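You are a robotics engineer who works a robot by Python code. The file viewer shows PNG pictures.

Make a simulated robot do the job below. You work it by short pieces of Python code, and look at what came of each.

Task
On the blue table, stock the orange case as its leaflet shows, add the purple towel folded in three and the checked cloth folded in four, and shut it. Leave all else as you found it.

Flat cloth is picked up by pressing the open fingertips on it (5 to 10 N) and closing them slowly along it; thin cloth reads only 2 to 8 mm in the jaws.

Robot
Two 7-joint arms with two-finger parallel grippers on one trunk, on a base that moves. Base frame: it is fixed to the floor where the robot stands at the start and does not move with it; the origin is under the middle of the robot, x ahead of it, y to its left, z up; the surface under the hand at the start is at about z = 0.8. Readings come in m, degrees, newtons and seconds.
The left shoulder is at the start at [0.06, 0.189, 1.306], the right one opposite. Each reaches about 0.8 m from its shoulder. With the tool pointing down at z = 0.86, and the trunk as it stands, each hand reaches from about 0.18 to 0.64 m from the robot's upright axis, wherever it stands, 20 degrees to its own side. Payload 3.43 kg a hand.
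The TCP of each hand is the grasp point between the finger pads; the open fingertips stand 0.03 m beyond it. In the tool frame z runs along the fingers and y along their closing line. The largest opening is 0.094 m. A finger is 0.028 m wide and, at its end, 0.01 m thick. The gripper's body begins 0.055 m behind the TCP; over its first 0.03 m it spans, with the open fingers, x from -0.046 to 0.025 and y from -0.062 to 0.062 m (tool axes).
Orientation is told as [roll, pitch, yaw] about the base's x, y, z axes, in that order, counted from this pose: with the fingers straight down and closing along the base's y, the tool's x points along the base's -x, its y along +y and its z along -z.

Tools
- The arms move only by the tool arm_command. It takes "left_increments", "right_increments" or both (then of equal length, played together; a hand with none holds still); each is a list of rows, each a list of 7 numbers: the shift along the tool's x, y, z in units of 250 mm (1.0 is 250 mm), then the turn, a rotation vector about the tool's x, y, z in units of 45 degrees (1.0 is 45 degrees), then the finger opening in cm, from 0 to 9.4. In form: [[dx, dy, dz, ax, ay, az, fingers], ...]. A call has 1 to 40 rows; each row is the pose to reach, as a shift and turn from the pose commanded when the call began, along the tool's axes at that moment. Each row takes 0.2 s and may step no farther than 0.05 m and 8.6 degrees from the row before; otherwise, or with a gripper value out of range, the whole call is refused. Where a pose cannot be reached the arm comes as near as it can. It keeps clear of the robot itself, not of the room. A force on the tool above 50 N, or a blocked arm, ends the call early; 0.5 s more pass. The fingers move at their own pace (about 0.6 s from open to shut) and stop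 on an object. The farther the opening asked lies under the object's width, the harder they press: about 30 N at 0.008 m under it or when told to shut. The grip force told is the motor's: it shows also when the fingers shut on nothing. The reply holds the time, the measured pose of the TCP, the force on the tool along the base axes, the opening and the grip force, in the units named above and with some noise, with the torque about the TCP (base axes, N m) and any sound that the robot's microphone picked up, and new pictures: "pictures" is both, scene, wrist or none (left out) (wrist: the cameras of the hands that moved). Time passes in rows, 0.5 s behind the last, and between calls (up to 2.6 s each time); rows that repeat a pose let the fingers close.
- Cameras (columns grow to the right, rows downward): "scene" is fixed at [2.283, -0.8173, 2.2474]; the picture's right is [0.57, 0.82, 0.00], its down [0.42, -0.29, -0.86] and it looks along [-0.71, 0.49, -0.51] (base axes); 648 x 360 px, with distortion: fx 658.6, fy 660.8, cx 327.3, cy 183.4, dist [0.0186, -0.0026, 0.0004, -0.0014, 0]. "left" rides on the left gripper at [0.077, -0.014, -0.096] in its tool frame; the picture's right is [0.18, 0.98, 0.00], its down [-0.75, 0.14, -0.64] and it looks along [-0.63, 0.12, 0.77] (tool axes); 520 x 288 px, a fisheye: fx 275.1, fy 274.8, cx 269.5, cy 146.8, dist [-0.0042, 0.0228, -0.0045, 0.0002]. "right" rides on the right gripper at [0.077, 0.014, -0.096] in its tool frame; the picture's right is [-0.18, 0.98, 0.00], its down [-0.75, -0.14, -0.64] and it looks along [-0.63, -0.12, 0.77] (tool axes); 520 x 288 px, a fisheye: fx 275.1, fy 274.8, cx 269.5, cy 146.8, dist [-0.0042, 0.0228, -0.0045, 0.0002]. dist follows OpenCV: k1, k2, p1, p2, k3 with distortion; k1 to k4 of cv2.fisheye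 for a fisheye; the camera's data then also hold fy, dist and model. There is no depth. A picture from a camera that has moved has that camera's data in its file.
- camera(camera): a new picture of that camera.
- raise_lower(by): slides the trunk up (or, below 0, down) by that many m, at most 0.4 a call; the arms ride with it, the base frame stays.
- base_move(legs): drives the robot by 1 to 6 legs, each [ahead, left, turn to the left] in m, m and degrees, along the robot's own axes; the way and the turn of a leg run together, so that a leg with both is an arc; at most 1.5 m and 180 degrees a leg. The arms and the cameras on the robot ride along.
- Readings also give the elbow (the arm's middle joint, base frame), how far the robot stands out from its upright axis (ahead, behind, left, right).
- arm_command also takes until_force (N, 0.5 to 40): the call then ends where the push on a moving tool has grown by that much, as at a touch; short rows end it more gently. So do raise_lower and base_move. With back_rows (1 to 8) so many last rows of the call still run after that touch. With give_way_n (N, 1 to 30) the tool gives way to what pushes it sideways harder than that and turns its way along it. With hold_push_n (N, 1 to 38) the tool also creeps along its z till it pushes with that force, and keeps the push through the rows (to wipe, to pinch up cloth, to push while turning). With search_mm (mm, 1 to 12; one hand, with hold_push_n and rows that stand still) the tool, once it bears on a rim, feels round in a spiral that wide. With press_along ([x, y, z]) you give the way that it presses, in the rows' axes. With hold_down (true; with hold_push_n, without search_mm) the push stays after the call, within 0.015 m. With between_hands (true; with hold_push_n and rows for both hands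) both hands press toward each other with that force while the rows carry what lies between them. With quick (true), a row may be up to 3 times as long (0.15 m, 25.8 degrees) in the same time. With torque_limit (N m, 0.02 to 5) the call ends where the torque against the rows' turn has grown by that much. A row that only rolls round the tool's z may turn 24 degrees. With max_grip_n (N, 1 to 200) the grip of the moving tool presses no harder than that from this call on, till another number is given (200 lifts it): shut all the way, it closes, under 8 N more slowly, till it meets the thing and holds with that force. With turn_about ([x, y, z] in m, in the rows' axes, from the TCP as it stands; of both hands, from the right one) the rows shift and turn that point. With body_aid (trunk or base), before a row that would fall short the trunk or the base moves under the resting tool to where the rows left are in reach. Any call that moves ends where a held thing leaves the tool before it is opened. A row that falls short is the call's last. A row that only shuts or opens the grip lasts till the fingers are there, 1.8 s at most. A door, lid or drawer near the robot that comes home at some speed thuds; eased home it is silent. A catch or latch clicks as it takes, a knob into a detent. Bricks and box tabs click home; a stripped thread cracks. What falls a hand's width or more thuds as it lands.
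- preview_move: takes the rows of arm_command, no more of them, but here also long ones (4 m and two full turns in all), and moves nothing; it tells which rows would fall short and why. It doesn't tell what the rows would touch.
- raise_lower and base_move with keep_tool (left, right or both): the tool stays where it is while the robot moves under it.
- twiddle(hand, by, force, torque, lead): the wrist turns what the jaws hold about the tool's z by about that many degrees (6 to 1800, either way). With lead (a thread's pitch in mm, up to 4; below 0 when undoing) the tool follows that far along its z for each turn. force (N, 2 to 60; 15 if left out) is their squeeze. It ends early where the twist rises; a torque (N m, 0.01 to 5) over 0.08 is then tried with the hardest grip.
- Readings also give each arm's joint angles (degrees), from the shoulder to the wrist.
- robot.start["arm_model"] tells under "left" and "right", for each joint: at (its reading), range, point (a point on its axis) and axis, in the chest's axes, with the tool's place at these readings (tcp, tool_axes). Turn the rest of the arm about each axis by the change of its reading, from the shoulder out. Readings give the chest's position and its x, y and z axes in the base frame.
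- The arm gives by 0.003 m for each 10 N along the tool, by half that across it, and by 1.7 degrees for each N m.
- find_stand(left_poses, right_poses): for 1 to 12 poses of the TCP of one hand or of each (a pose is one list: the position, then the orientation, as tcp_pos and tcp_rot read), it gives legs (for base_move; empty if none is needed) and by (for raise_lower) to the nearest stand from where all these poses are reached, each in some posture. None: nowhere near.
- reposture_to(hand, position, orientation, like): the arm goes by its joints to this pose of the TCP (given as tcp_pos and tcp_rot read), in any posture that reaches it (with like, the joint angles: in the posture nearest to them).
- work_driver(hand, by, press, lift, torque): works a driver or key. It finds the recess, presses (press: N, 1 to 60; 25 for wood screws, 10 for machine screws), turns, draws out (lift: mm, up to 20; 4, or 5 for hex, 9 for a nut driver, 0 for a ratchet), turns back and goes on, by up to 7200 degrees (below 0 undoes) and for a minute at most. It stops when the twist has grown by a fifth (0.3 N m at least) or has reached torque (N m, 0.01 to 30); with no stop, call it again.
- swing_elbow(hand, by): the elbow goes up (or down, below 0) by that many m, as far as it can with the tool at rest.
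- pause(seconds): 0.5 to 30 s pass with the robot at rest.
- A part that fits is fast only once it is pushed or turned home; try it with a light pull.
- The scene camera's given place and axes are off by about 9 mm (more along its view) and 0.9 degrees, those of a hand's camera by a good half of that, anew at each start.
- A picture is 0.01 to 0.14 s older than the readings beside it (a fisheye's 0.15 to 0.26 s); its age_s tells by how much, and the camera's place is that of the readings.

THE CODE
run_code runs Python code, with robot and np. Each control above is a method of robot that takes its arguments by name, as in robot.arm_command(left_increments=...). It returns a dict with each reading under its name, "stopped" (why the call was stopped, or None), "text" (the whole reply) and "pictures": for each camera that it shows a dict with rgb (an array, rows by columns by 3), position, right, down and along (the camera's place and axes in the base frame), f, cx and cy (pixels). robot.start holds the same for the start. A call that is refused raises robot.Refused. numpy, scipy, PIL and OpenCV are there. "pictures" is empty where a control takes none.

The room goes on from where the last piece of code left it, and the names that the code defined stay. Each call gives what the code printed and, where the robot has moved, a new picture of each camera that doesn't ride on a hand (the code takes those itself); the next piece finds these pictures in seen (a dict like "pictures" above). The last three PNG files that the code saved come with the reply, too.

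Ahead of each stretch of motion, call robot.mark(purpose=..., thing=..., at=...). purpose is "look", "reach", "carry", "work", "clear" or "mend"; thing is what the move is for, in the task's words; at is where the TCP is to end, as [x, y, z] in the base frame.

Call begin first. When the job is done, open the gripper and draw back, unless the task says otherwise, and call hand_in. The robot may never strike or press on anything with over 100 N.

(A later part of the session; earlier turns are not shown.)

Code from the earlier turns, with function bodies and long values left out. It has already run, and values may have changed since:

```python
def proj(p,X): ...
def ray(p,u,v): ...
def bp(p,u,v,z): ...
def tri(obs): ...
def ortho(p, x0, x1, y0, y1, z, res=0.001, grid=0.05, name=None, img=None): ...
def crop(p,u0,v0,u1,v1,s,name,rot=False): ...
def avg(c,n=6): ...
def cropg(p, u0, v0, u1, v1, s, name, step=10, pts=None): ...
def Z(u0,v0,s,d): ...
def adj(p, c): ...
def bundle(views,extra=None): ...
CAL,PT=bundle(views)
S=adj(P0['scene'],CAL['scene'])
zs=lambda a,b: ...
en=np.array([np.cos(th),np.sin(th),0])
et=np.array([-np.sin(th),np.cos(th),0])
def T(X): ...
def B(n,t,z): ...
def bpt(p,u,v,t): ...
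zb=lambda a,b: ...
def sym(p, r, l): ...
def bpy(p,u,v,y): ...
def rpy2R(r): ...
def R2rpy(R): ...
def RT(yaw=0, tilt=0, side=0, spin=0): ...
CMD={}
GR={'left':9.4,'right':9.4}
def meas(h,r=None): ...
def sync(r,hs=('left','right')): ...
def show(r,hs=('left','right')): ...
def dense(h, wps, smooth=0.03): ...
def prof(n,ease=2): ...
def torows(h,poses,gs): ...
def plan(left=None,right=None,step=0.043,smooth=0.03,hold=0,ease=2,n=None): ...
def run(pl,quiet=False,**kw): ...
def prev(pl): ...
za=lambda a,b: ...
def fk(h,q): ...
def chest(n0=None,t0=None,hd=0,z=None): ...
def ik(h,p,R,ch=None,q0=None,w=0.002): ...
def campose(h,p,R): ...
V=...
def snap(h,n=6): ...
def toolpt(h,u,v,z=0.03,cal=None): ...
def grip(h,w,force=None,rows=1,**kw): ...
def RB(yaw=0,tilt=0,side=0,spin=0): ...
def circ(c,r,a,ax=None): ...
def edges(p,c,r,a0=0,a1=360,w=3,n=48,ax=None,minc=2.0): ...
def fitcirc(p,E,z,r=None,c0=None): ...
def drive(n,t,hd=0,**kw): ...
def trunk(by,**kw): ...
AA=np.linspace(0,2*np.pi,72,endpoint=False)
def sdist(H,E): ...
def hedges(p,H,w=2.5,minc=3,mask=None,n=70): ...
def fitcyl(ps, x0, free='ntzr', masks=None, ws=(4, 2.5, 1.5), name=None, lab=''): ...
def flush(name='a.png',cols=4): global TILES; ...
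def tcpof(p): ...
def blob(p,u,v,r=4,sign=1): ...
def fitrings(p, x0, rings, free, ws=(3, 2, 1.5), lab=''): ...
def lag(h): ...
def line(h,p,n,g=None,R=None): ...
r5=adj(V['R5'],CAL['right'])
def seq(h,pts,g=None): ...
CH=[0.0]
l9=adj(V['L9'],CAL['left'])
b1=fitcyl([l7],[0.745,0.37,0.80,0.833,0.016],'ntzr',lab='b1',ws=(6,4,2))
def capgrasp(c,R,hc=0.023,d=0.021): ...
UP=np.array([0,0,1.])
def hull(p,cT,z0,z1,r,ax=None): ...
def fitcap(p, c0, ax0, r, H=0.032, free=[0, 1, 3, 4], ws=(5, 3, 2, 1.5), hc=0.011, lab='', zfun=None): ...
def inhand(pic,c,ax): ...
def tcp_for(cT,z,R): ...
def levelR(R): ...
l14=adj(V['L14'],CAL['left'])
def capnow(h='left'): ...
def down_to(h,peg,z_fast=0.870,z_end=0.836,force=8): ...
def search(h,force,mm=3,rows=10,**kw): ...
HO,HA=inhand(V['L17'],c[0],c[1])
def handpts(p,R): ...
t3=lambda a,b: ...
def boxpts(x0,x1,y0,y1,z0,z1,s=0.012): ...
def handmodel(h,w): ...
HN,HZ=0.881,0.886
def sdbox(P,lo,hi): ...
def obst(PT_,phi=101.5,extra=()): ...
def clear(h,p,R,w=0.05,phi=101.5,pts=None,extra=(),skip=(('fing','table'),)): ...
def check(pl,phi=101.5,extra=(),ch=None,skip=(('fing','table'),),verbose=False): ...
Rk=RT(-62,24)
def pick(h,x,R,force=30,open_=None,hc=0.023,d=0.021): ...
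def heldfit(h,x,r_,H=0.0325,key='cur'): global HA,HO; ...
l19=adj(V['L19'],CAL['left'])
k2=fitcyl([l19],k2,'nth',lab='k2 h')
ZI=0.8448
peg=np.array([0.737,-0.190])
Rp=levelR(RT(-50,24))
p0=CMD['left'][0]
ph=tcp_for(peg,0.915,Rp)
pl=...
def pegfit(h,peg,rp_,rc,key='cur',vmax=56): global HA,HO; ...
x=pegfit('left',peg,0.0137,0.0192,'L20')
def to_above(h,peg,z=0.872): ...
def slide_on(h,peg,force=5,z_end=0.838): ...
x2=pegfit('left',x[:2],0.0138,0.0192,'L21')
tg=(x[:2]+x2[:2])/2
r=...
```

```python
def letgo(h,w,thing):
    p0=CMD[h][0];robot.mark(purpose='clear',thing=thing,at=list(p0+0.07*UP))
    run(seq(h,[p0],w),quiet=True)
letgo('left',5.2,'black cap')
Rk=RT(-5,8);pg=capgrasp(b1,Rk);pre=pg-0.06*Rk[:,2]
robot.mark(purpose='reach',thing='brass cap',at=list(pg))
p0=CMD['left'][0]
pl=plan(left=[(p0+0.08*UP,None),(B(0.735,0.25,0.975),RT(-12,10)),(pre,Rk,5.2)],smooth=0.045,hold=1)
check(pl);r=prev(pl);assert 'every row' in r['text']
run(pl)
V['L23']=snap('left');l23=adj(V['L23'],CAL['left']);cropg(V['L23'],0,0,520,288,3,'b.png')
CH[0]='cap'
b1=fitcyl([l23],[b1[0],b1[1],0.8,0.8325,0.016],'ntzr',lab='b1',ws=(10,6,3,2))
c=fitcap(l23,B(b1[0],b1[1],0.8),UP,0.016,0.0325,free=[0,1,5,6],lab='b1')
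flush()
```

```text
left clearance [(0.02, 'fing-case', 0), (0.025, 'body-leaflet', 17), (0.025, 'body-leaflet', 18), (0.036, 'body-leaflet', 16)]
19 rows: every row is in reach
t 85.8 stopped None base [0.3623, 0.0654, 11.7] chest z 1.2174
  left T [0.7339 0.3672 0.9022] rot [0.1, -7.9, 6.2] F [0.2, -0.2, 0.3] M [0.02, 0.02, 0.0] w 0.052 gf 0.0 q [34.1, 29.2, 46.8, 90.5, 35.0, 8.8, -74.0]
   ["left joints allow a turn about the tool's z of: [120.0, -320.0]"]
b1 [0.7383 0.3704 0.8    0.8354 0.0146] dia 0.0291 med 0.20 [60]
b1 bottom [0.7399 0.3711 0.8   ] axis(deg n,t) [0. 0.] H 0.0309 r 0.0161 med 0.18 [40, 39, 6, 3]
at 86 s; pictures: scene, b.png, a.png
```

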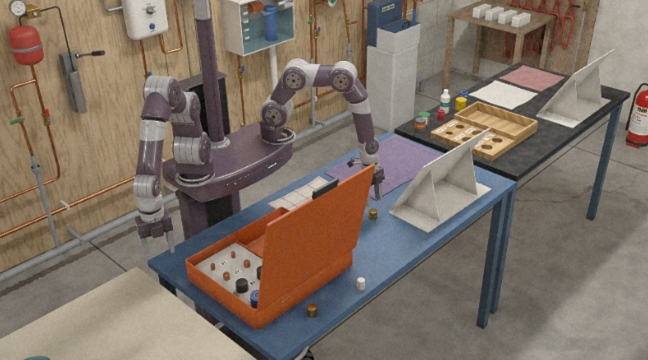

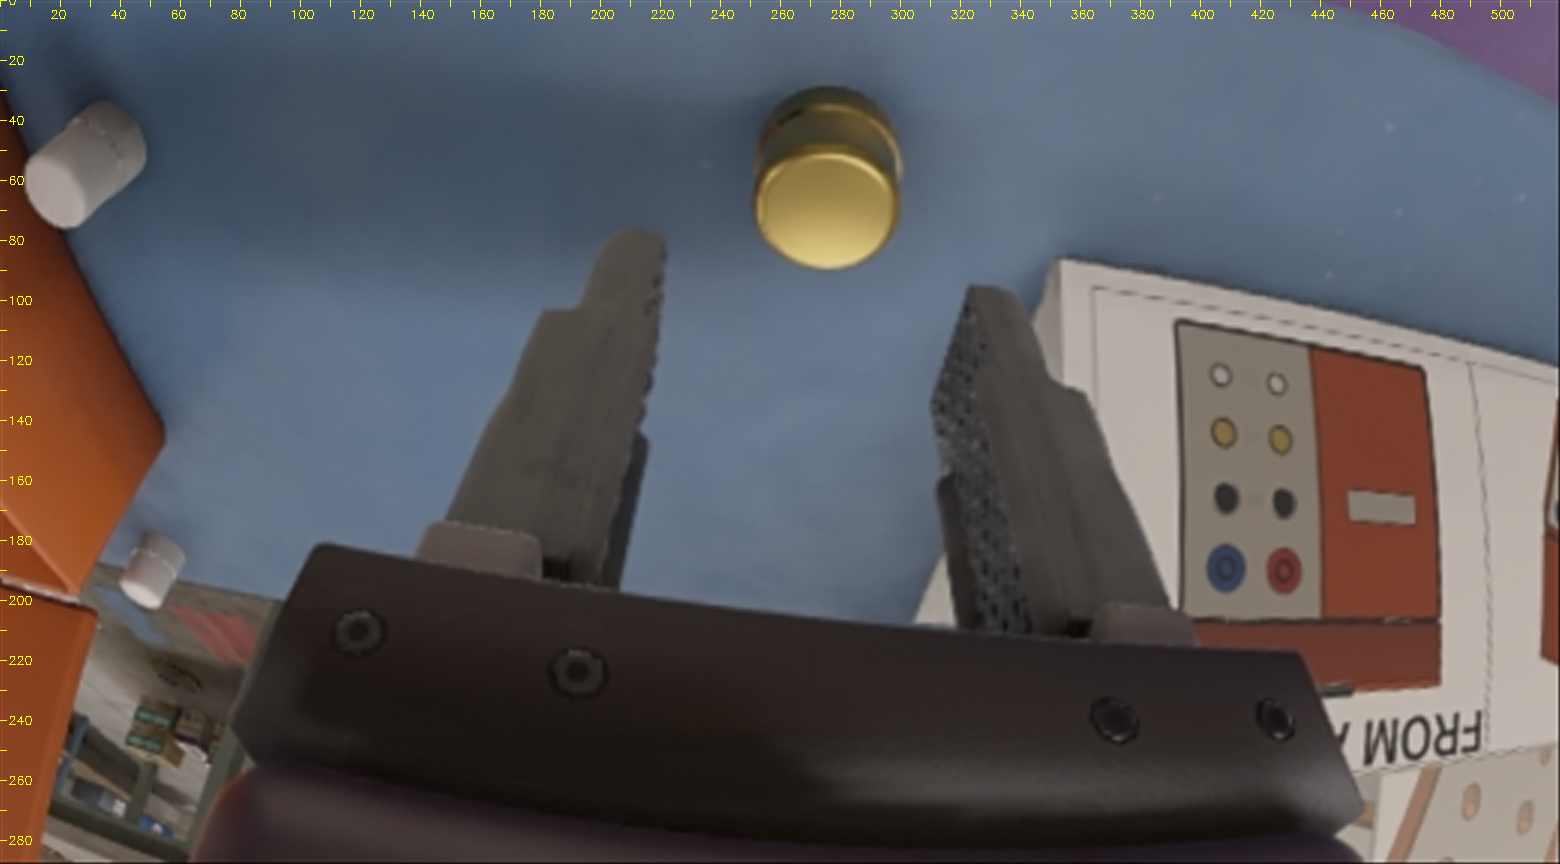

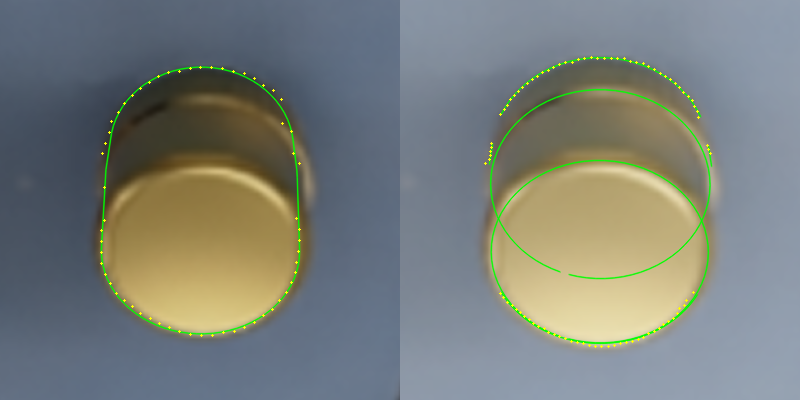

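```python
def heldfit(h,x,r_,H=0.0325,key='cur',zt=0.8003):
    global HO,HA
    V[key]=snap(h);q=adj(V[key],CAL[h])
    c=fitcap(q,B(x[0],x[1],zt),UP,r_,H,free=[0,1,5],lab='on table',ws=(8,5,3,2,1.5))
    c2=fitcap(q,c[0],UP,r_,H,free=[0,1,2],lab='z free',ws=(2,1.5))
    HO,HA=inhand(V[key],c[0],c[1]);print('in hand',HO,HA);return c,c2
b1=np.array([0.7399,0.3711,0.8])
r=pick('left',b1,Rk)
c,c2=heldfit('left',b1,0.0162,key='L24');flush('c.png')
assert 0.028<r['left_grip_width']<0.036
peg=np.array([0.657,-0.191]);Rp=levelR(RT(-50,8))
robot.mark(purpose='carry',thing='brass cap',at=list(tcp_for(peg,ZI,Rp)))
p0=CMD['left'][0];ph=tcp_for(peg,0.925,Rp)
pl=plan(left=[(p0+B(-0.01,-0.02,0.11),None),(B(0.69,0.08,0.975),RT(-28,8)),(ph,Rp)],smooth=0.045,hold=1)
check(pl);r=prev(pl);assert 'every row' in r['text']
print(proj(campose('left',ph,Rp),[B(*peg,0.866),B(*peg,ZI)]))
run(pl)
x=pegfit('left',peg,0.0108,0.0162,'L25')
```

```text
left clearance [(0.02, 'body-leaflet', 3), (0.021, 'body-leaflet', 2), (0.023, 'body-leaflet', 1), (0.024, 'body-leaflet', 0)]
t 87.9 stopped None base [0.3623, 0.0653, 11.7] chest z 1.2174
  left T [0.736  0.3706 0.8442] rot [0.1, -7.7, 6.6] F [0.5, -1.3, 2.9] M [0.05, 0.02, 0.01] w 0.0322 gf 29.8 q [34.3, 36.4, 55.7, 76.1, 40.2, 7.5, -79.1]
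   ["left joints allow a turn about the tool's z of: [120.0, -350.0]"]
on table bottom [0.7386 0.3712 0.8003] axis(deg n,t) [0. 0.] H 0.0310 r 0.0162 med 0.18 [40, 32, 6, 4]
z free bottom [0.7382 0.3711 0.801 ] axis(deg n,t) [0. 0.] H 0.0325 r 0.0162 med 0.10 [40, 1, 6, 4]
in hand [0.0037 0.0007 0.0436] [-0.1343  0.0031 -0.9909]
left clearance [(0.023, 'body-leaflet', 0), (0.028, 'body-leaflet', 1), (0.037, 'body-leaflet', 2), (0.056, 'fing-case', 9)]
19 rows: every row is in reach
[[273.1708  43.7759]
 [273.4941  32.5447]]
t 92.5 stopped None base [0.3623, 0.0654, 11.7] chest z 1.2155
  left T [ 0.6557 -0.1894  0.9682] rot [0.0, -7.7, -38.5] F [0.0, -0.4, -0.7] M [0.04, -0.01, 0.0] w 0.032 gf 28.5 q [-58.7, 34.5, 26.6, 90.2, -3.2, 21.0, 11.4]
   ["left joints allow a turn about the tool's z of: [180.0, -160.0]"]
held bottom [ 0.6581 -0.1909  0.9246] axis(deg n,t) [-3.3  3.4] H 0.0325 r 0.0162 med 0.21 [40, 34, 2, 6]
(array([0.003 , 0.0006, 0.0437]), array([-0.0514, -0.0042, -0.9987])) [0.0037 0.0007 0.0436] [-0.1343  0.0031 -0.9909]
peg [ 0.6579 -0.1917  0.8448  0.8655  0.0108] dia 0.0216 med 0.33 [70]
peg r [ 0.6577 -0.1917  0.8448  0.8655  0.0105] dia 0.0210 med 0.19 [70]
cap now [ 0.6576 -0.1907  0.9245]
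at 92 s; pictures: scene, c.png, a.png, b.png
```

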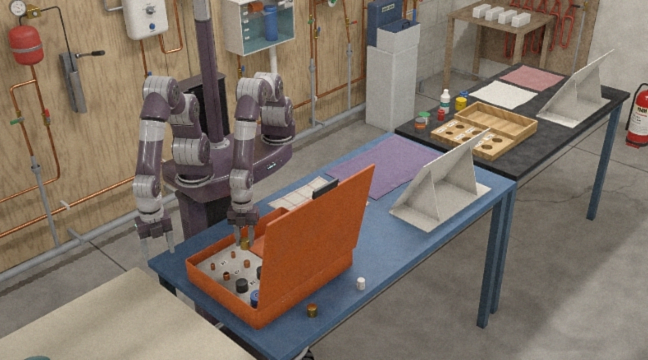

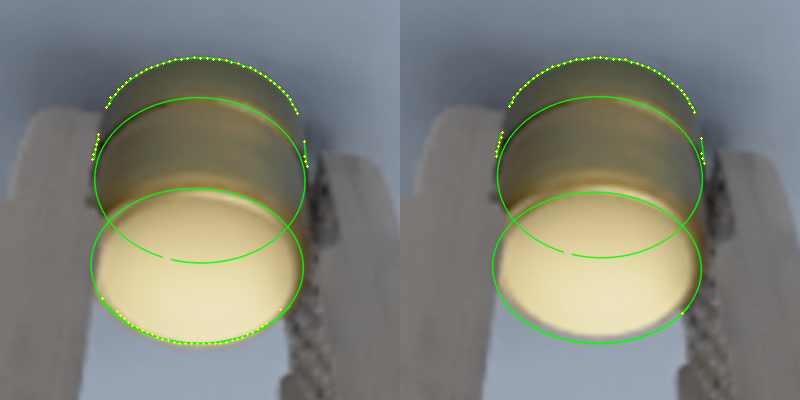

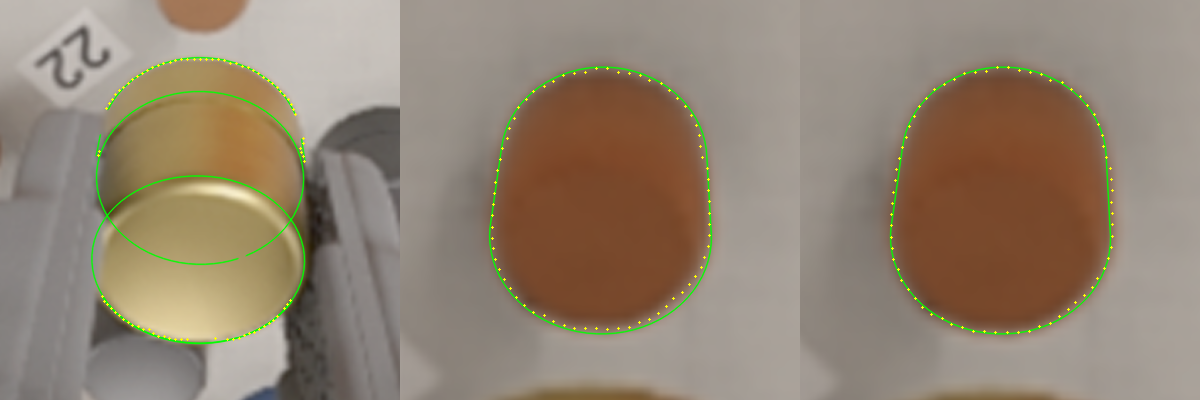

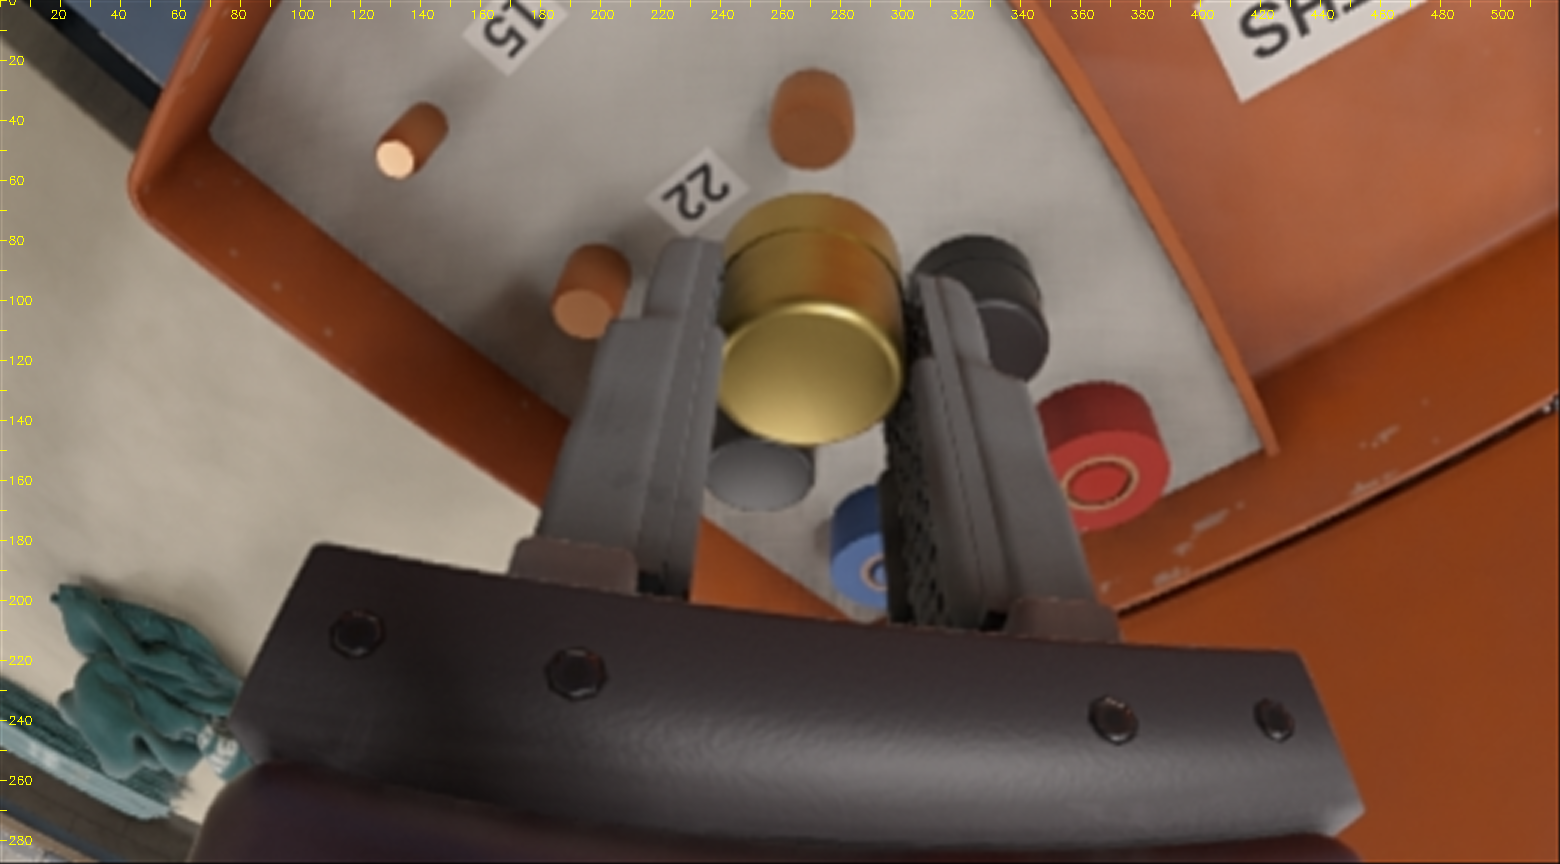

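```python
robot.mark(purpose='work',thing='brass cap',at=list(tcp_for(x[:2],ZI,Rp)))
to_above('left',x[:2])
x2=pegfit('left',x[:2],0.0105,0.0162,'L26')
tg=(x[:2]+x2[:2])/2
if np.linalg.norm(x2[:2]-x[:2])<0.002:
    r=slide_on('left',tg)
    V['L27']=snap('left');cropg(V['L27'],100,0,520,220,3,'c.png')
```

```text
above [ 0.6572 -0.1919  0.8716] peg [ 0.6577 -0.1917]
held bottom [ 0.6578 -0.1925  0.8717] axis(deg n,t) [-4.9  6.3] H 0.0325 r 0.0162 med 0.22 [38, 33, 1, 3]
(array([0.0026, 0.0003, 0.0437]), array([ 0.0059,  0.0073, -1.    ])) [0.0037 0.0007 0.0436] [-0.1343  0.0031 -0.9909]
peg [ 0.6566 -0.1907  0.8448  0.8655  0.0105] dia 0.0210 med 0.09 [24]
peg r [ 0.6565 -0.1907  0.8448  0.8655  0.0104] dia 0.0208 med 0.08 [24]
cap now [ 0.6572 -0.1919  0.8716]
t 96.2 stopped stopped in row 8 (left hand): the force on the tool changed by as much as was asked; the commanded pose now lies on the row's line, as far along as the tool got base [0.3623, 0.0654, 11.7] chest z 1.2154
  left T [ 0.655  -0.1901  0.8885] rot [0.0, -7.7, -38.5] F [-0.2, -0.2, -0.6] M [0.0, -0.02, 0.0] w 0.032 gf 28.8 q [-58.9, 45.9, 29.6, 83.4, -5.0, 13.5, 13.4]
   ["left joints allow a turn about the tool's z of: [180.0, -160.0]", "stopped in row 8 (left hand): the force on the tool changed by as much as was asked; the commanded pose now lies on the row's line, as far along as the tool got"]
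cap [ 0.6569 -0.1914  0.8448]
at 96 s; pictures: scene, a.png, b.png, c.png
```

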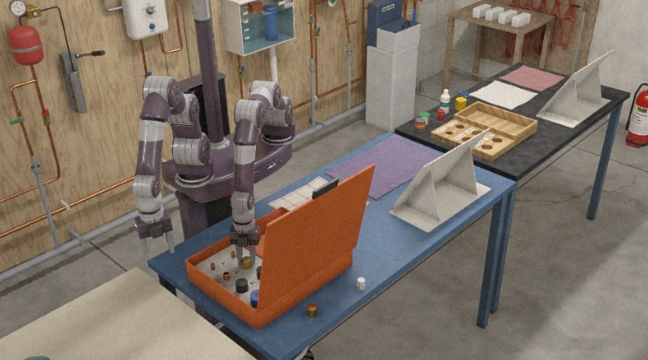

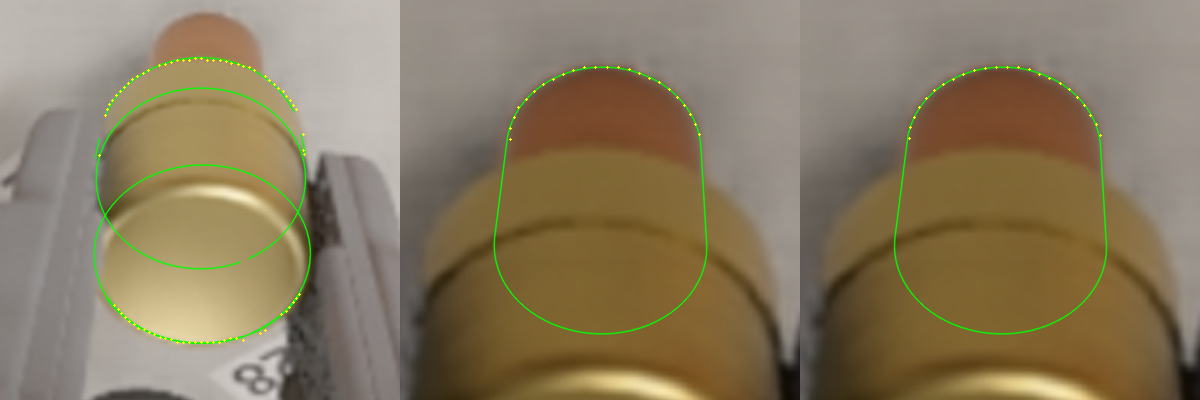

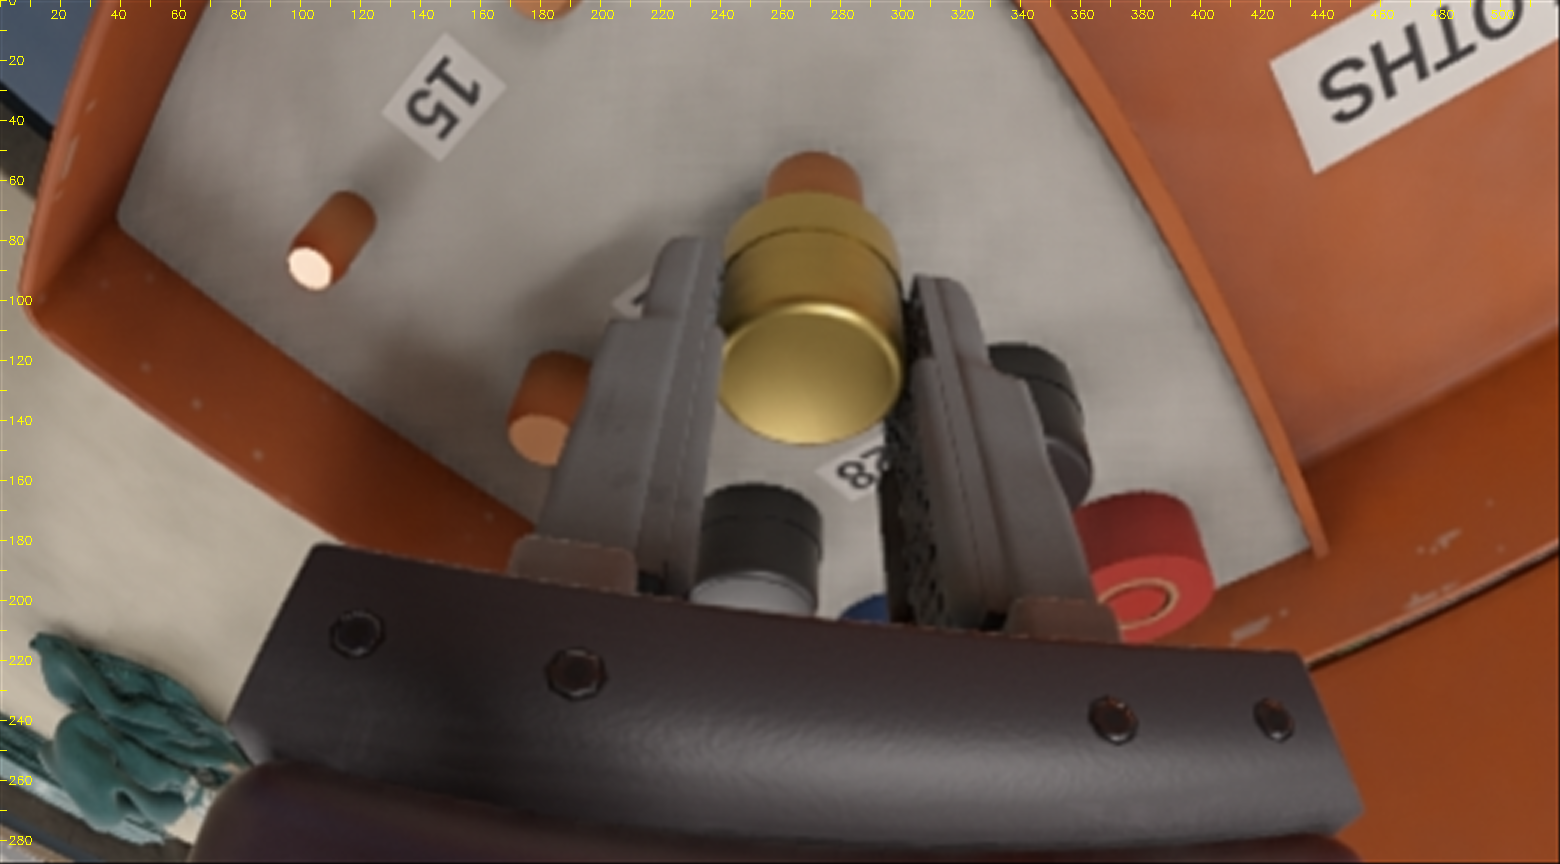

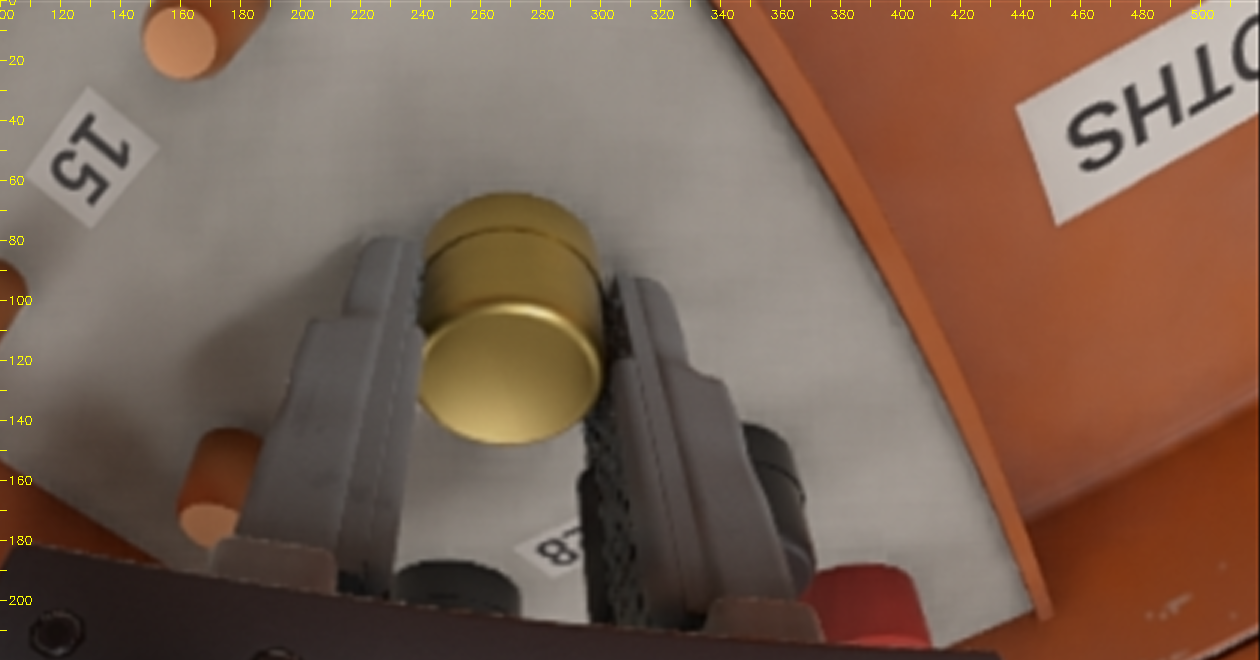

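```python
X,e=tri([(l9,60+835/4,737/4),(r5,140+1035/4,688/4),(l14,*t3(1365,340)),(S,*zs(859,780))]);print('b2',T(X),e)
b2=np.array([0.950,-0.168,0.8])
res=[]
for zc in [1.215,1.25]:
  ch=chest(0.368,-0.009,0,zc)
  for phi in [38]:
    for yaw,tilt,spin in [(0,0,0),(0,0,60),(0,0,90),(0,0,-90),(0,0,135),(0,0,180),(0,5,180),(0,10,180),(-45,10,180),(45,10,180),(70,20,0),(90,15,0),(80,15,0),(-80,15,0),(60,12,180)]:
        R=RT(yaw,tilt,0,spin);p=capgrasp(b2,R)
        q,e,pts=ik('right',p,R,ch,q0=[0,60,20,50,0,40,-(yaw+spin) if abs(yaw+spin)<170 else -165]);q2,e2,pts2=ik('right',p+0.06*UP,R,ch,q0=q)
        print(zc,phi,(yaw,tilt,spin),round(e,1),round(e2,1),q.round(0),clear('right',p,R,0.052,phi,pts))
```

```text
b2 [ 0.9509 -0.1699  0.83  ] [array([-2.2,  6.6]), array([2.3, 1.9]), array([-0.6, -6.3]), array([-1. ,  0.5])]
1.215 38 (0, 0, 0) 0.0 0.0 [-3. 74. 18. 44. -0. 44.  3.] [(0.0, 'cam-lid'), (0.035, 'body-lid'), (0.038, 'cam-case')]
1.215 38 (0, 0, 60) 0.0 0.0 [ -3.  74.  18.  44.  -0.  44. -57.] [(0.006, 'body-lid'), (0.011, 'cam-lid'), (0.018, 'fing-lid')]
1.215 38 (0, 0, 90) 0.0 0.0 [ -3.  74.  18.  44.  -0.  44. -87.] [(0.012, 'body-lid'), (0.019, 'fing-lid'), (0.025, 'body-case')]
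1.215 38 (0, 0, -90) 0.0 0.0 [-3. 74. 18. 44. -0. 44. 93.] [(0.012, 'body-lid'), (0.019, 'fing-lid'), (0.025, 'body-case')]
1.215 38 (0, 0, 135) 0.0 0.0 [  -3.   74.   18.   44.   -0.   44. -132.] [(0.008, 'body-lid'), (0.021, 'body-case'), (0.022, 'fing-lid')]
1.215 38 (0, 0, 180) 10.5 10.9 [  -4.   87.  -12.   65.   -4.   40. -171.] [(0.016, 'body-lid'), (0.028, 'body-case'), (0.034, 'up0-lid')]
1.215 38 (0, 5, 180) 7.2 7.8 [  -4.   84.  -12.   73.   -4.   30. -171.] [(0.009, 'body-lid'), (0.02, 'body-case'), (0.041, 'fing-lid')]
1.215 38 (0, 10, 180) 3.8 4.6 [  -4.   82.  -12.   80.   -5.   20. -171.] [(0.005, 'body-lid'), (0.013, 'body-case'), (0.034, 'fing-lid')]
1.215 38 (-45, 10, 180) 0.0 0.0 [  -7.   67.   26.   48.  -14.   33. -117.] [(-0.0, 'body-lid'), (0.01, 'body-case'), (0.013, 'fing-lid')]
1.215 38 (45, 10, 180) 1.7 4.0 [  -0.   83.  -12.   77. -163.  -26.  -60.] [(-0.0, 'body-lid'), (0.01, 'body-case'), (0.013, 'fing-lid')]
1.215 38 (70, 20, 0) 0.0 0.0 [   5.   67.   30.   43.   32.   39. -100.] [(-0.005, 'cam-lid'), (-0.002, 'body-lid'), (0.0, 'cam-case')]
1.215 38 (90, 15, 0) 0.0 0.0 [   3.   75.   19.   41.   21.   47. -108.] [(0.012, 'body-lid'), (0.019, 'fing-lid'), (0.021, 'body-case')]
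1.215 38 (80, 15, 0) 0.0 0.0 [   3.   72.   23.   44.   22.   43. -100.] [(0.005, 'cam-lid'), (0.007, 'body-lid'), (0.013, 'fing-lid')]
1.215 38 (-80, 15, 0) 0.0 0.0 [-10.  74.  21.  42. -21.  46. 105.] [(0.007, 'body-lid'), (0.013, 'fing-lid'), (0.014, 'body-case')]
1.215 38 (60, 12, 180) 0.0 0.0 [   1.   75.    7.   63. -159.  -31.  -79.] [(0.0, 'body-lid'), (0.009, 'body-case'), (0.01, 'fing-lid')]
1.25 38 (0, 0, 0) 0.0 0.0 [-3. 82. 15. 39. -0. 44.  3.] [(0.0, 'cam-lid'), (0.035, 'body-lid'), (0.038, 'cam-case')]
1.25 38 (0, 0, 60) 0.0 0.0 [ -3.  82.  15.  39.  -0.  44. -57.] [(0.006, 'body-lid'), (0.011, 'cam-lid'), (0.018, 'fing-lid')]
1.25 38 (0, 0, 90) 0.0 0.0 [ -3.  82.  15.  39.  -0.  44. -87.] [(0.012, 'body-lid'), (0.019, 'fing-lid'), (0.025, 'body-case')]
1.25 38 (0, 0, -90) 0.0 0.0 [-3. 82. 15. 39. -0. 44. 93.] [(0.012, 'body-lid'), (0.019, 'fing-lid'), (0.025, 'body-case')]
1.25 38 (0, 0, 135) 0.0 0.0 [  -3.   82.   15.   39.   -0.   44. -132.] [(0.008, 'body-lid'), (0.021, 'body-case'), (0.022, 'fing-lid')]
1.25 38 (0, 0, 180) 10.5 10.6 [  -4.   93.  -12.   59.   -4.   40. -171.] [(0.016, 'body-lid'), (0.028, 'body-case'), (0.048, 'fing-lid')]
1.25 38 (0, 5, 180) 7.1 7.4 [  -4.   90.  -12.   68.   -4.   29. -171.] [(0.009, 'body-lid'), (0.02, 'body-case'), (0.041, 'fing-lid')]
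1.25 38 (0, 10, 180) 3.6 4.1 [  -4.   88.  -12.   75.   -5.   19. -171.] [(0.005, 'body-lid'), (0.013, 'body-case'), (0.034, 'fing-lid')]
1.25 38 (-45, 10, 180) 0.0 0.0 [  -7.   74.   24.   44.  -15.   33. -116.] [(-0.0, 'body-lid'), (0.01, 'body-case'), (0.013, 'fing-lid')]
1.25 38 (45, 10, 180) 1.2 2.5 [  -0.   89.  -12.   71. -163.  -26.  -60.] [(-0.0, 'body-lid'), (0.01, 'body-case'), (0.013, 'fing-lid')]
1.25 38 (70, 20, 0) 0.0 0.0 [   5.   75.   28.   38.   32.   38. -100.] [(-0.005, 'cam-lid'), (-0.002, 'body-lid'), (0.0, 'cam-case')]
1.25 38 (90, 15, 0) 0.0 0.0 [   3.   83.   16.   36.   21.   47. -107.] [(0.012, 'body-lid'), (0.019, 'fing-lid'), (0.021, 'body-case')]
1.25 38 (80, 15, 0) 0.0 0.0 [   3.   79.   20.   39.   22.   42. -100.] [(0.005, 'cam-lid'), (0.007, 'body-lid'), (0.013, 'fing-lid')]
1.25 38 (-80, 15, 0) 0.0 0.0 [-10.  82.  17.  37. -21.  46. 105.] [(0.007, 'body-lid'), (0.013, 'fing-lid'), (0.014, 'body-case')]
1.25 38 (60, 12, 180) 0.0 0.0 [   1.   81.    6.   58. -159.  -31.  -79.] [(0.0, 'body-lid'), (0.009, 'body-case'), (0.01, 'fing-lid')]
at 96 s; pictures: none, as the robot has not moved
```

```python
b2=np.array([0.951,-0.169,0.8])
for zc,phi in [(1.215,36),(1.27,28)]:
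  ch=chest(0.368,-0.009,0,zc)
  for tilt,spin in [(-4,0),(-7,0),(-10,0),(-4,90),(-7,90),(-4,160),(-7,160)]:
        R=RT(0,tilt,0,spin);p=capgrasp(b2,R,0.024)
        q,e,pts=ik('right',p,R,ch,q0=[0,60,20,50,0,40,-spin]);q2,e2,pts2=ik('right',p+0.06*UP,R,ch,q0=q)
        print(zc,phi,(tilt,spin),round(e,1),round(e2,1),q.round(0),clear('right',p,R,0.052,phi,pts))
def lidpose(phi,s=0.24,beta=0,tt=0.088,flip=1,dn=0.006,off=0.0):
    a=np.radians(phi);u=-np.cos(a)*en+np.sin(a)*UP;w=np.sin(a)*en+np.cos(a)*UP;b=np.radians(beta)
    z=-np.cos(b)*et-np.sin(b)*u;y=flip*w;R=np.stack([np.cross(y,z),y,z],1)
    return B(HN,tt,HZ)+s*u+dn*w-off*z,R
for zc in [1.215,1.27]:
  ch=chest(0.368,-0.009,0,zc)
  for s_,beta in [(0.22,0),(0.22,20),(0.28,0),(0.28,-15)]:
    for flip in [1,-1]:
        q=np.array([15,50,30,30,-90,-90,0 if flip>0 else 150]);print(zc,s_,beta,flip,'cam side u' if lidpose(90,s_,beta,flip=flip)[1][2,0]>0 else 'cam side hinge')
        for phi in [101.5,70,45,30]:
            p,R=lidpose(phi,s_,beta,flip=flip);q,e,pts=ik('left',p,R,ch,q0=q);print('     ',phi,round(e,1),q.round(0),T(pts[5]))
```

```text
1.215 36 (-4, 0) 0.0 0.0 [-3. 80. 12. 38.  0. 53.  3.] [(0.013, 'cam-lid'), (0.042, 'body-lid'), (0.044, 'cam-case')]
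1.215 36 (-7, 0) 4.8 6.3 [ -3.  92. -12.  52.   0.  54.   3.] [(0.02, 'cam-lid'), (0.032, 'up0-lid'), (0.032, 'upper-lid')]
1.215 36 (-10, 0) 14.4 16.1 [ -3.  92. -12.  53.   1.  54.   3.] [(0.027, 'cam-lid'), (0.033, 'up0-lid'), (0.033, 'upper-lid')]
1.215 36 (-4, 90) 0.0 0.0 [ -3.  80.  12.  38.   0.  53. -87.] [(0.02, 'body-lid'), (0.025, 'fing-lid'), (0.03, 'fing-case')]
1.215 36 (-7, 90) 4.8 6.3 [ -3.  92. -12.  52.   0.  54. -87.] [(0.025, 'body-lid'), (0.029, 'fing-lid'), (0.03, 'fing-case')]
1.215 36 (-4, 160) 0.0 0.0 [  -3.   80.   12.   38.    0.   53. -157.] [(0.02, 'body-lid'), (0.033, 'body-case'), (0.04, 'fing-lid')]
1.215 36 (-7, 160) 4.8 6.3 [  -3.   92.  -12.   52.    0.   54. -157.] [(0.025, 'body-lid'), (0.032, 'up0-lid'), (0.032, 'upper-lid')]
1.27 28 (-4, 0) 0.0 0.0 [-3. 98. -1. 34.  0. 54.  3.] [(0.019, 'cam-lid'), (0.043, 'body-lid'), (0.044, 'cam-case')]
1.27 28 (-7, 0) 8.5 4.7 [ -3. 102. -12.  41.   0.  54.   3.] [(0.025, 'cam-lid'), (0.047, 'body-lid'), (0.048, 'cam-case')]
1.27 28 (-10, 0) 17.8 14.4 [ -3. 102. -12.  42.   1.  54.   3.] [(0.032, 'cam-lid'), (0.051, 'body-lid'), (0.053, 'cam-case')]
1.27 28 (-4, 90) 0.0 0.0 [ -3.  98.  -1.  33.   0.  54. -87.] [(0.021, 'body-lid'), (0.026, 'fing-lid'), (0.03, 'fing-case')]
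1.27 28 (-7, 90) 8.4 4.7 [ -3. 102. -12.  41.   0.  54. -87.] [(0.026, 'body-lid'), (0.03, 'fing-case'), (0.03, 'fing-lid')]
1.27 28 (-4, 160) 0.0 0.0 [  -3.   98.   -1.   33.    0.   54. -157.] [(0.021, 'body-lid'), (0.033, 'body-case'), (0.041, 'fing-lid')]
1.27 28 (-7, 160) 8.4 4.7 [  -3.  102.  -12.   41.    0.   54. -157.] [(0.026, 'body-lid'), (0.038, 'body-case'), (0.045, 'fing-case')]
1.215 0.22 0 1 cam side hinge
      101.5 0.0 [ 13.  60.  30.  44. -99. -99.  57.] [0.9308 0.293  1.1003]
      70 0.0 [  16.   34.   54.   66. -105.  -97.    6.] [0.8114 0.293  1.0947]
      45 0.0 [  21.   28.   69.   70. -110.  -95.  -33.] [0.7297 0.293  1.0457]
      30 0.0 [  23.   33.   76.   65. -113.  -93.  -54.] [0.6935 0.293  1.0011]
1.215 0.22 0 -1 cam side u
      101.5 144.7 [ 13.  69. -12. 115. -82. -91. 171.] [0.7919 0.2634 1.0661]
      70 10.6 [  17.   66.  -12.  112. -105.  -94.  171.] [0.802  0.2917 1.0904]
      45 0.0 [  21.   68.   -6.  121. -111.  -89.  132.] [0.7297 0.293  1.0457]
      30 0.0 [  23.   74.   -2.  120. -113.  -85.  108.] [0.6935 0.293  1.0011]
1.215 0.22 20 1 cam side hinge
      101.5 0.0 [  11.   53.   28.   45. -115.  -90.   63.] [0.9448 0.2807 1.1691]
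      70 0.0 [  16.   18.   56.   77. -107.  -78.    9.] [0.7875 0.2807 1.1606]
      45 0.0 [  22.    9.   76.   84. -100.  -78.  -35.] [0.6801 0.2807 1.0953]
      30 0.0 [ 26.  14.  86.  78. -99. -80. -60.] [0.6328 0.2807 1.0362]
1.215 0.22 20 -1 cam side u
      101.5 147.6 [ 12.  60. -12. 119. -81. -72. 171.] [0.7919 0.2549 1.1198]
      70 13.6 [  16.   54.  -12.  124. -101.  -75.  171.] [0.7745 0.2796 1.1529]
      45 0.0 [ 22.  56.  -2. 135. -95. -75. 124.] [0.6801 0.2807 1.0953]
      30 0.0 [ 26.  66.   5. 132. -94. -77.  94.] [0.6327 0.2807 1.0362]
1.215 0.28 0 1 cam side hinge
      101.5 0.0 [  12.   55.   28.   45.  -98. -100.   64.] [0.9428 0.293  1.1592]
      70 0.0 [  17.   21.   54.   76. -105.  -98.    8.] [0.7909 0.293  1.1511]
      45 0.0 [  24.   14.   72.   83. -113.  -94.  -35.] [0.6873 0.293  1.0882]
      30 0.0 [  28.   19.   82.   78. -118.  -91.  -59.] [0.6415 0.293  1.0311]
1.215 0.28 0 -1 cam side u
      101.5 162.3 [ 12.  63. -12. 118. -79. -92. 171.] [0.794  0.2594 1.1048]
      70 15.7 [  18.   56.  -12.  122. -105.  -95.  171.] [0.7783 0.2912 1.1422]
      45 0.0 [  24.   58.   -3.  132. -113.  -87.  128.] [0.6873 0.293  1.0882]
      30 0.0 [  28.   68.    3.  130. -116.  -80.  101.] [0.6415 0.293  1.0311]
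1.215 0.28 -15 1 cam side hinge
      101.5 0.0 [  12.   59.   29.   45.  -85. -106.   60.] [0.9322 0.286  1.1072]
      70 0.0 [  16.   31.   56.   66. -102. -112.    7.] [0.8091 0.286  1.1013]
      45 0.0 [  20.   25.   73.   69. -117. -107.  -34.] [0.7248 0.286  1.0507]
      30 0.0 [  22.   29.   80.   64. -124. -101.  -55.] [0.6875 0.286  1.0046]
1.215 0.28 -15 -1 cam side u
      101.5 159.8 [  11.   69.  -12.  114.  -79. -106.  171.] [0.7952 0.2541 1.067 ]
      70 10.0 [  16.   65.  -12.  114. -106. -109.  171.] [0.8014 0.2846 1.0968]
      45 0.0 [  20.   67.   -5.  123. -121.  -98.  130.] [0.7248 0.286  1.0506]
      30 0.0 [  22.   73.   -1.  122. -126.  -89.  108.] [0.6875 0.286  1.0046]
1.27 0.22 0 1 cam side hinge
      101.5 0.0 [ 13.  70.  27.  38. -99. -99.  55.] [0.9308 0.293  1.1003]
      70 0.0 [  16.   44.   53.   60. -105.  -96.    2.] [0.8114 0.293  1.0947]
      45 0.0 [  21.   41.   68.   61. -110.  -93.  -36.] [0.7297 0.293  1.0457]
      30 0.0 [  23.   47.   73.   56. -113.  -92.  -56.] [0.6935 0.293  1.0011]
1.27 0.22 0 -1 cam side u
      101.5 136.4 [ 13.  76. -12. 109. -83. -89. 171.] [0.7954 0.2647 1.0835]
      70 1.3 [  16.   75.  -12.  105. -106.  -93.  171.] [0.8102 0.2929 1.0944]
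      45 0.0 [  21.   78.   -5.  113. -110.  -88.  129.] [0.7297 0.293  1.0457]
      30 0.0 [  23.   85.   -2.  111. -112.  -85.  107.] [0.6935 0.293  1.0011]
1.27 0.22 20 1 cam side hinge
      101.5 0.0 [  11.   61.   28.   41. -115.  -89.   60.] [0.9448 0.2807 1.1691]
      70 0.0 [  16.   27.   58.   72. -106.  -76.    3.] [0.7875 0.2807 1.1606]
      45 0.0 [ 22.  21.  77.  75. -99. -77. -41.] [0.6801 0.2807 1.0953]
      30 0.0 [ 26.  30.  86.  67. -98. -80. -64.] [0.6328 0.2807 1.0362]
1.27 0.22 20 -1 cam side u
      101.5 136.3 [ 12.  67. -12. 115. -82. -71. 171.] [0.7984 0.2554 1.1373]
      70 0.0 [  16.   63.  -13.  118. -102.  -73.  171.] [0.7874 0.2807 1.1606]
      45 0.0 [ 22.  67.  -2. 129. -94. -75. 119.] [0.6801 0.2807 1.0953]
      30 0.0 [ 26.  77.   4. 125. -93. -77.  92.] [0.6327 0.2807 1.0362]
1.27 0.28 0 1 cam side hinge
      101.5 0.0 [ 12.  63.  27.  41. -98. -99.  60.] [0.9428 0.293  1.1591]
      70 0.0 [  17.   30.   55.   71. -106.  -97.    3.] [0.7909 0.293  1.1511]
      45 0.0 [  24.   26.   73.   75. -113.  -92.  -39.] [0.6873 0.293  1.0882]
      30 0.0 [  28.   35.   80.   68. -118.  -89.  -62.] [0.6415 0.293  1.0311]
1.27 0.28 0 -1 cam side u
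      101.5 150.9 [ 12.  69. -12. 113. -81. -91. 171.] [0.7981 0.2617 1.124 ]
      70 1.6 [  17.   65.  -12.  116. -107.  -94.  171.] [0.7895 0.2928 1.1504]
      45 0.0 [  24.   69.   -2.  126. -113.  -85.  124.] [0.6873 0.293  1.0882]
      30 0.0 [  28.   78.    3.  122. -116.  -79.   99.] [0.6415 0.293  1.0311]
1.27 0.28 -15 1 cam side hinge
      101.5 0.0 [  12.   69.   27.   40.  -86. -107.   58.] [0.9322 0.286  1.1072]
      70 0.0 [  16.   41.   56.   60. -104. -111.    3.] [0.8091 0.286  1.1013]
      45 0.0 [  20.   38.   72.   61. -118. -105.  -37.] [0.7248 0.286  1.0507]
      30 0.0 [  22.   44.   77.   54. -125. -100.  -57.] [0.6875 0.286  1.0046]
1.27 0.28 -15 -1 cam side u
      101.5 150.6 [  12.   76.  -12.  110.  -80. -104.  171.] [0.7974 0.2569 1.0858]
      70 0.0 [  16.   75.  -14.  108. -108. -108.  171.] [0.809  0.286  1.1012]
      45 0.0 [  20.   78.   -7.  116. -121.  -97.  128.] [0.7248 0.286  1.0506]
      30 0.0 [  22.   85.   -3.  114. -126.  -88.  107.] [0.6875 0.286  1.0046]
at 96 s; pictures: none, as the robot has not moved
```

```python
LS,LB=0.26,15
pL,RL=lidpose(101.5,LS,LB);preL=pL-0.075*RL[:,2];print(T(pL),T(preL),R2rpy(RL))
p0=CMD['left'][0]
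pl=plan(left=[(p0+0.075*UP,None),(B(0.685,-0.16,1.04),RT(-55,42)),(B(0.73,-0.02,1.12),RT(-68,66)),(B(0.83,0.16,1.15),RL,5.0),(preL,RL,5.0)],smooth=0.04,hold=1)
GRsave=GR['left'];GR['left']=4.6
pl=plan(left=[(p0+0.075*UP,None),(B(0.685,-0.16,1.04),RT(-55,42)),(B(0.73,-0.02,1.12),RT(-68,66)),(B(0.83,0.16,1.15),RL,5.0),(preL,RL,5.0)],smooth=0.04,hold=1)
GR['left']=GRsave
check(pl,verbose=True);r=prev(pl)
# continue the preview through the arc
full={'left':(pl['left'][0][:-1]+[lidpose(a,LS,LB) for a in [101.5,90,80,70,60,50,42,36]],pl['left'][1][:-1]+[5.0]*8)};prev(full);
```

```text
[0.9387 0.088  1.1396] [0.9426 0.1604 1.1586] [-38.1702 -71.1796 -41.705 ]
   left 0 [ 0.655  -0.1901  0.9025] 0.0 [-59.  44.  29.  85.  -4.  15.  13.] [(0.025, 'fing-case'), (0.087, 'cam-case'), (0.093, 'body-case')]
   left 1 [ 0.6551 -0.1901  0.9304] 0.0 [-59.  40.  28.  87.  -4.  17.  12.] [(0.045, 'fing-case'), (0.114, 'cam-case'), (0.115, 'body-case')]
   left 2 [ 0.6573 -0.1878  0.964 ] 0.0 [-58.  34.  28.  91.  -4.  16.  12.] [(0.076, 'fing-case'), (0.142, 'cam-case'), (0.143, 'body-case')]
   left 3 [ 0.6628 -0.1823  0.9834] 0.0 [-57.  27.  31.  96.  -9.   9.  15.] [(0.094, 'fing-case'), (0.149, 'cam-case'), (0.158, 'body-case')]
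   left 4 [ 0.6692 -0.1758  0.9997] 0.0 [-56.  13.  50.  90. -19.   3.  22.] [(0.109, 'fing-case'), (0.152, 'cam-case'), (0.169, 'body-case')]
   left 5 [ 0.6755 -0.1696  1.0157] 0.0 [-54.   8.  52.  95.   1.  -7.  -0.] [(0.125, 'fing-case'), (0.153, 'cam-case'), (0.179, 'body-case')]
   left 6 [ 0.682  -0.1619  1.0319] 0.0 [-52.   4.  54. 100.  -6. -16.   4.] [(0.142, 'fing-case'), (0.156, 'cam-case'), (0.179, 'fing-lid')]
   left 7 [ 0.691  -0.1407  1.0504] 0.0 [-47.  -0.  55. 106. -17. -26.   9.] [(0.162, 'fing-case'), (0.164, 'cam-case'), (0.174, 'fing-lid')]
   left 8 [ 0.7021 -0.107   1.0703] 0.0 [-37.  -4.  54. 113. -32. -36.  12.] [(0.167, 'fing-lid'), (0.177, 'cam-case'), (0.184, 'fing-case')]
   left 9 [ 0.7136 -0.0709  1.0909] 0.0 [-24.  -5.  53. 117. -48. -46.  14.] [(0.161, 'fing-lid'), (0.174, 'cam-case'), (0.185, 'body-lid')]
   left 10 [ 0.7255 -0.0356  1.1101] 0.0 [-11.  -4.  52. 117. -63. -55.  16.] [(0.154, 'fing-lid'), (0.174, 'cam-case'), (0.176, 'body-lid')]
   left 11 [0.7416 0.0002 1.1228] 0.0 [ -0.   0.  49. 114. -79. -62.  20.] [(0.142, 'fing-lid'), (0.157, 'body-lid'), (0.179, 'cam-case')]
   left 12 [0.7619 0.0375 1.1296] 0.0 [  9.   7.  44. 108. -93. -68.  27.] [(0.123, 'fing-lid'), (0.133, 'body-lid'), (0.162, 'wrist-lid')]
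   left 13 [0.7821 0.0739 1.1356] 0.0 [  15.   15.   40.   99. -104.  -75.   34.] [(0.104, 'fing-lid'), (0.112, 'body-lid'), (0.149, 'wrist-lid')]
   left 14 [0.8024 0.1103 1.1417] 0.0 [  19.   23.   35.   90. -112.  -83.   40.] [(0.085, 'fing-lid'), (0.103, 'body-lid'), (0.132, 'wrist-leaflet')]
   left 15 [0.8252 0.1441 1.1477] 0.0 [  22.   32.   30.   80. -118.  -91.   46.] [(0.07, 'fing-lid'), (0.106, 'body-lid'), (0.109, 'wrist-leaflet')]
   left 16 [0.8581 0.1593 1.1521] 0.0 [  22.   41.   25.   70. -118.  -96.   52.] [(0.047, 'fing-lid'), (0.102, 'wrist-leaflet'), (0.106, 'body-lid')]
   left 17 [0.9006 0.1603 1.1554] 0.0 [  20.   50.   18.   59. -116.  -99.   59.] [(0.026, 'fing-lid'), (0.1, 'body-lid'), (0.105, 'wrist-leaflet')]
   left 18 [0.9286 0.1604 1.1575] 0.0 [  19.   58.   13.   50. -114. -101.   65.] [(0.026, 'fing-lid'), (0.099, 'body-lid'), (0.106, 'wrist-leaflet')]
   left 19 [0.9426 0.1604 1.1586] 0.0 [  19.   62.   10.   45. -114. -102.   69.] [(0.032, 'fing-lid'), (0.099, 'body-lid'), (0.107, 'wrist-leaflet')]
   left 20 [0.9426 0.1604 1.1586] 0.0 [  19.   62.   10.   45. -114. -102.   69.] [(0.032, 'fing-lid'), (0.099, 'body-lid'), (0.107, 'wrist-leaflet')]
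left clearance [(0.025, 'fing-case', 0), (0.026, 'fing-lid', 17), (0.026, 'fing-lid', 18), (0.032, 'fing-lid', 19)]
21 rows: every row is in reach
28 rows: every row is in reach
at 96 s; pictures: scene
```

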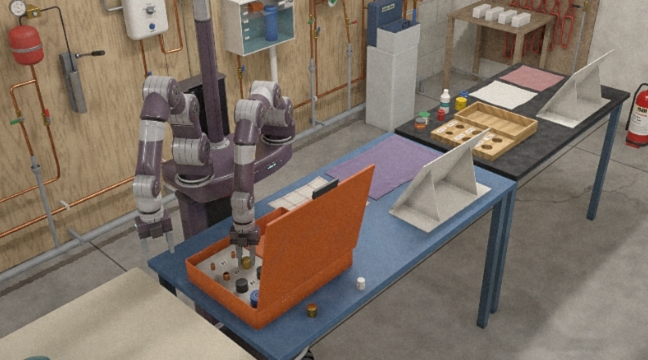

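```python
letgo('left',4.6,'brass cap')
robot.mark(purpose='reach',thing='lid of the orange case',at=list(pL))
run(pl)
V['L28']=snap('left');l28=adj(V['L28'],CAL['left'])
def lidpts(phi,ss,t,d):
    a=np.radians(phi);u=-np.cos(a)*en+np.sin(a)*UP;w=np.sin(a)*en+np.cos(a)*UP
    return np.array([B(HN,t,HZ)+s*u+d*w for s in ss])
pts=np.concatenate([proj(l28,lidpts(101.5,np.arange(0.1,0.361,0.02),0.103,d)) for d in (0,0.012)])
cropg(V['L28'],0,0,520,288,3,'b.png',pts=pts);
```

```text
t 101.3 stopped None base [0.3623, 0.0654, 11.7] chest z 1.2194
  left T [0.9428 0.1617 1.1586] rot [-38.3, -71.2, -41.7] F [0.4, -0.4, -0.2] M [-0.01, -0.01, -0.06] w 0.0489 gf 0.0 q [18.8, 58.3, 20.5, 37.4, -113.3, -102.4, 70.2]
   ["left joints allow a turn about the tool's z of: [250.0, -100.0]"]
at 101 s; pictures: scene, b.png
```

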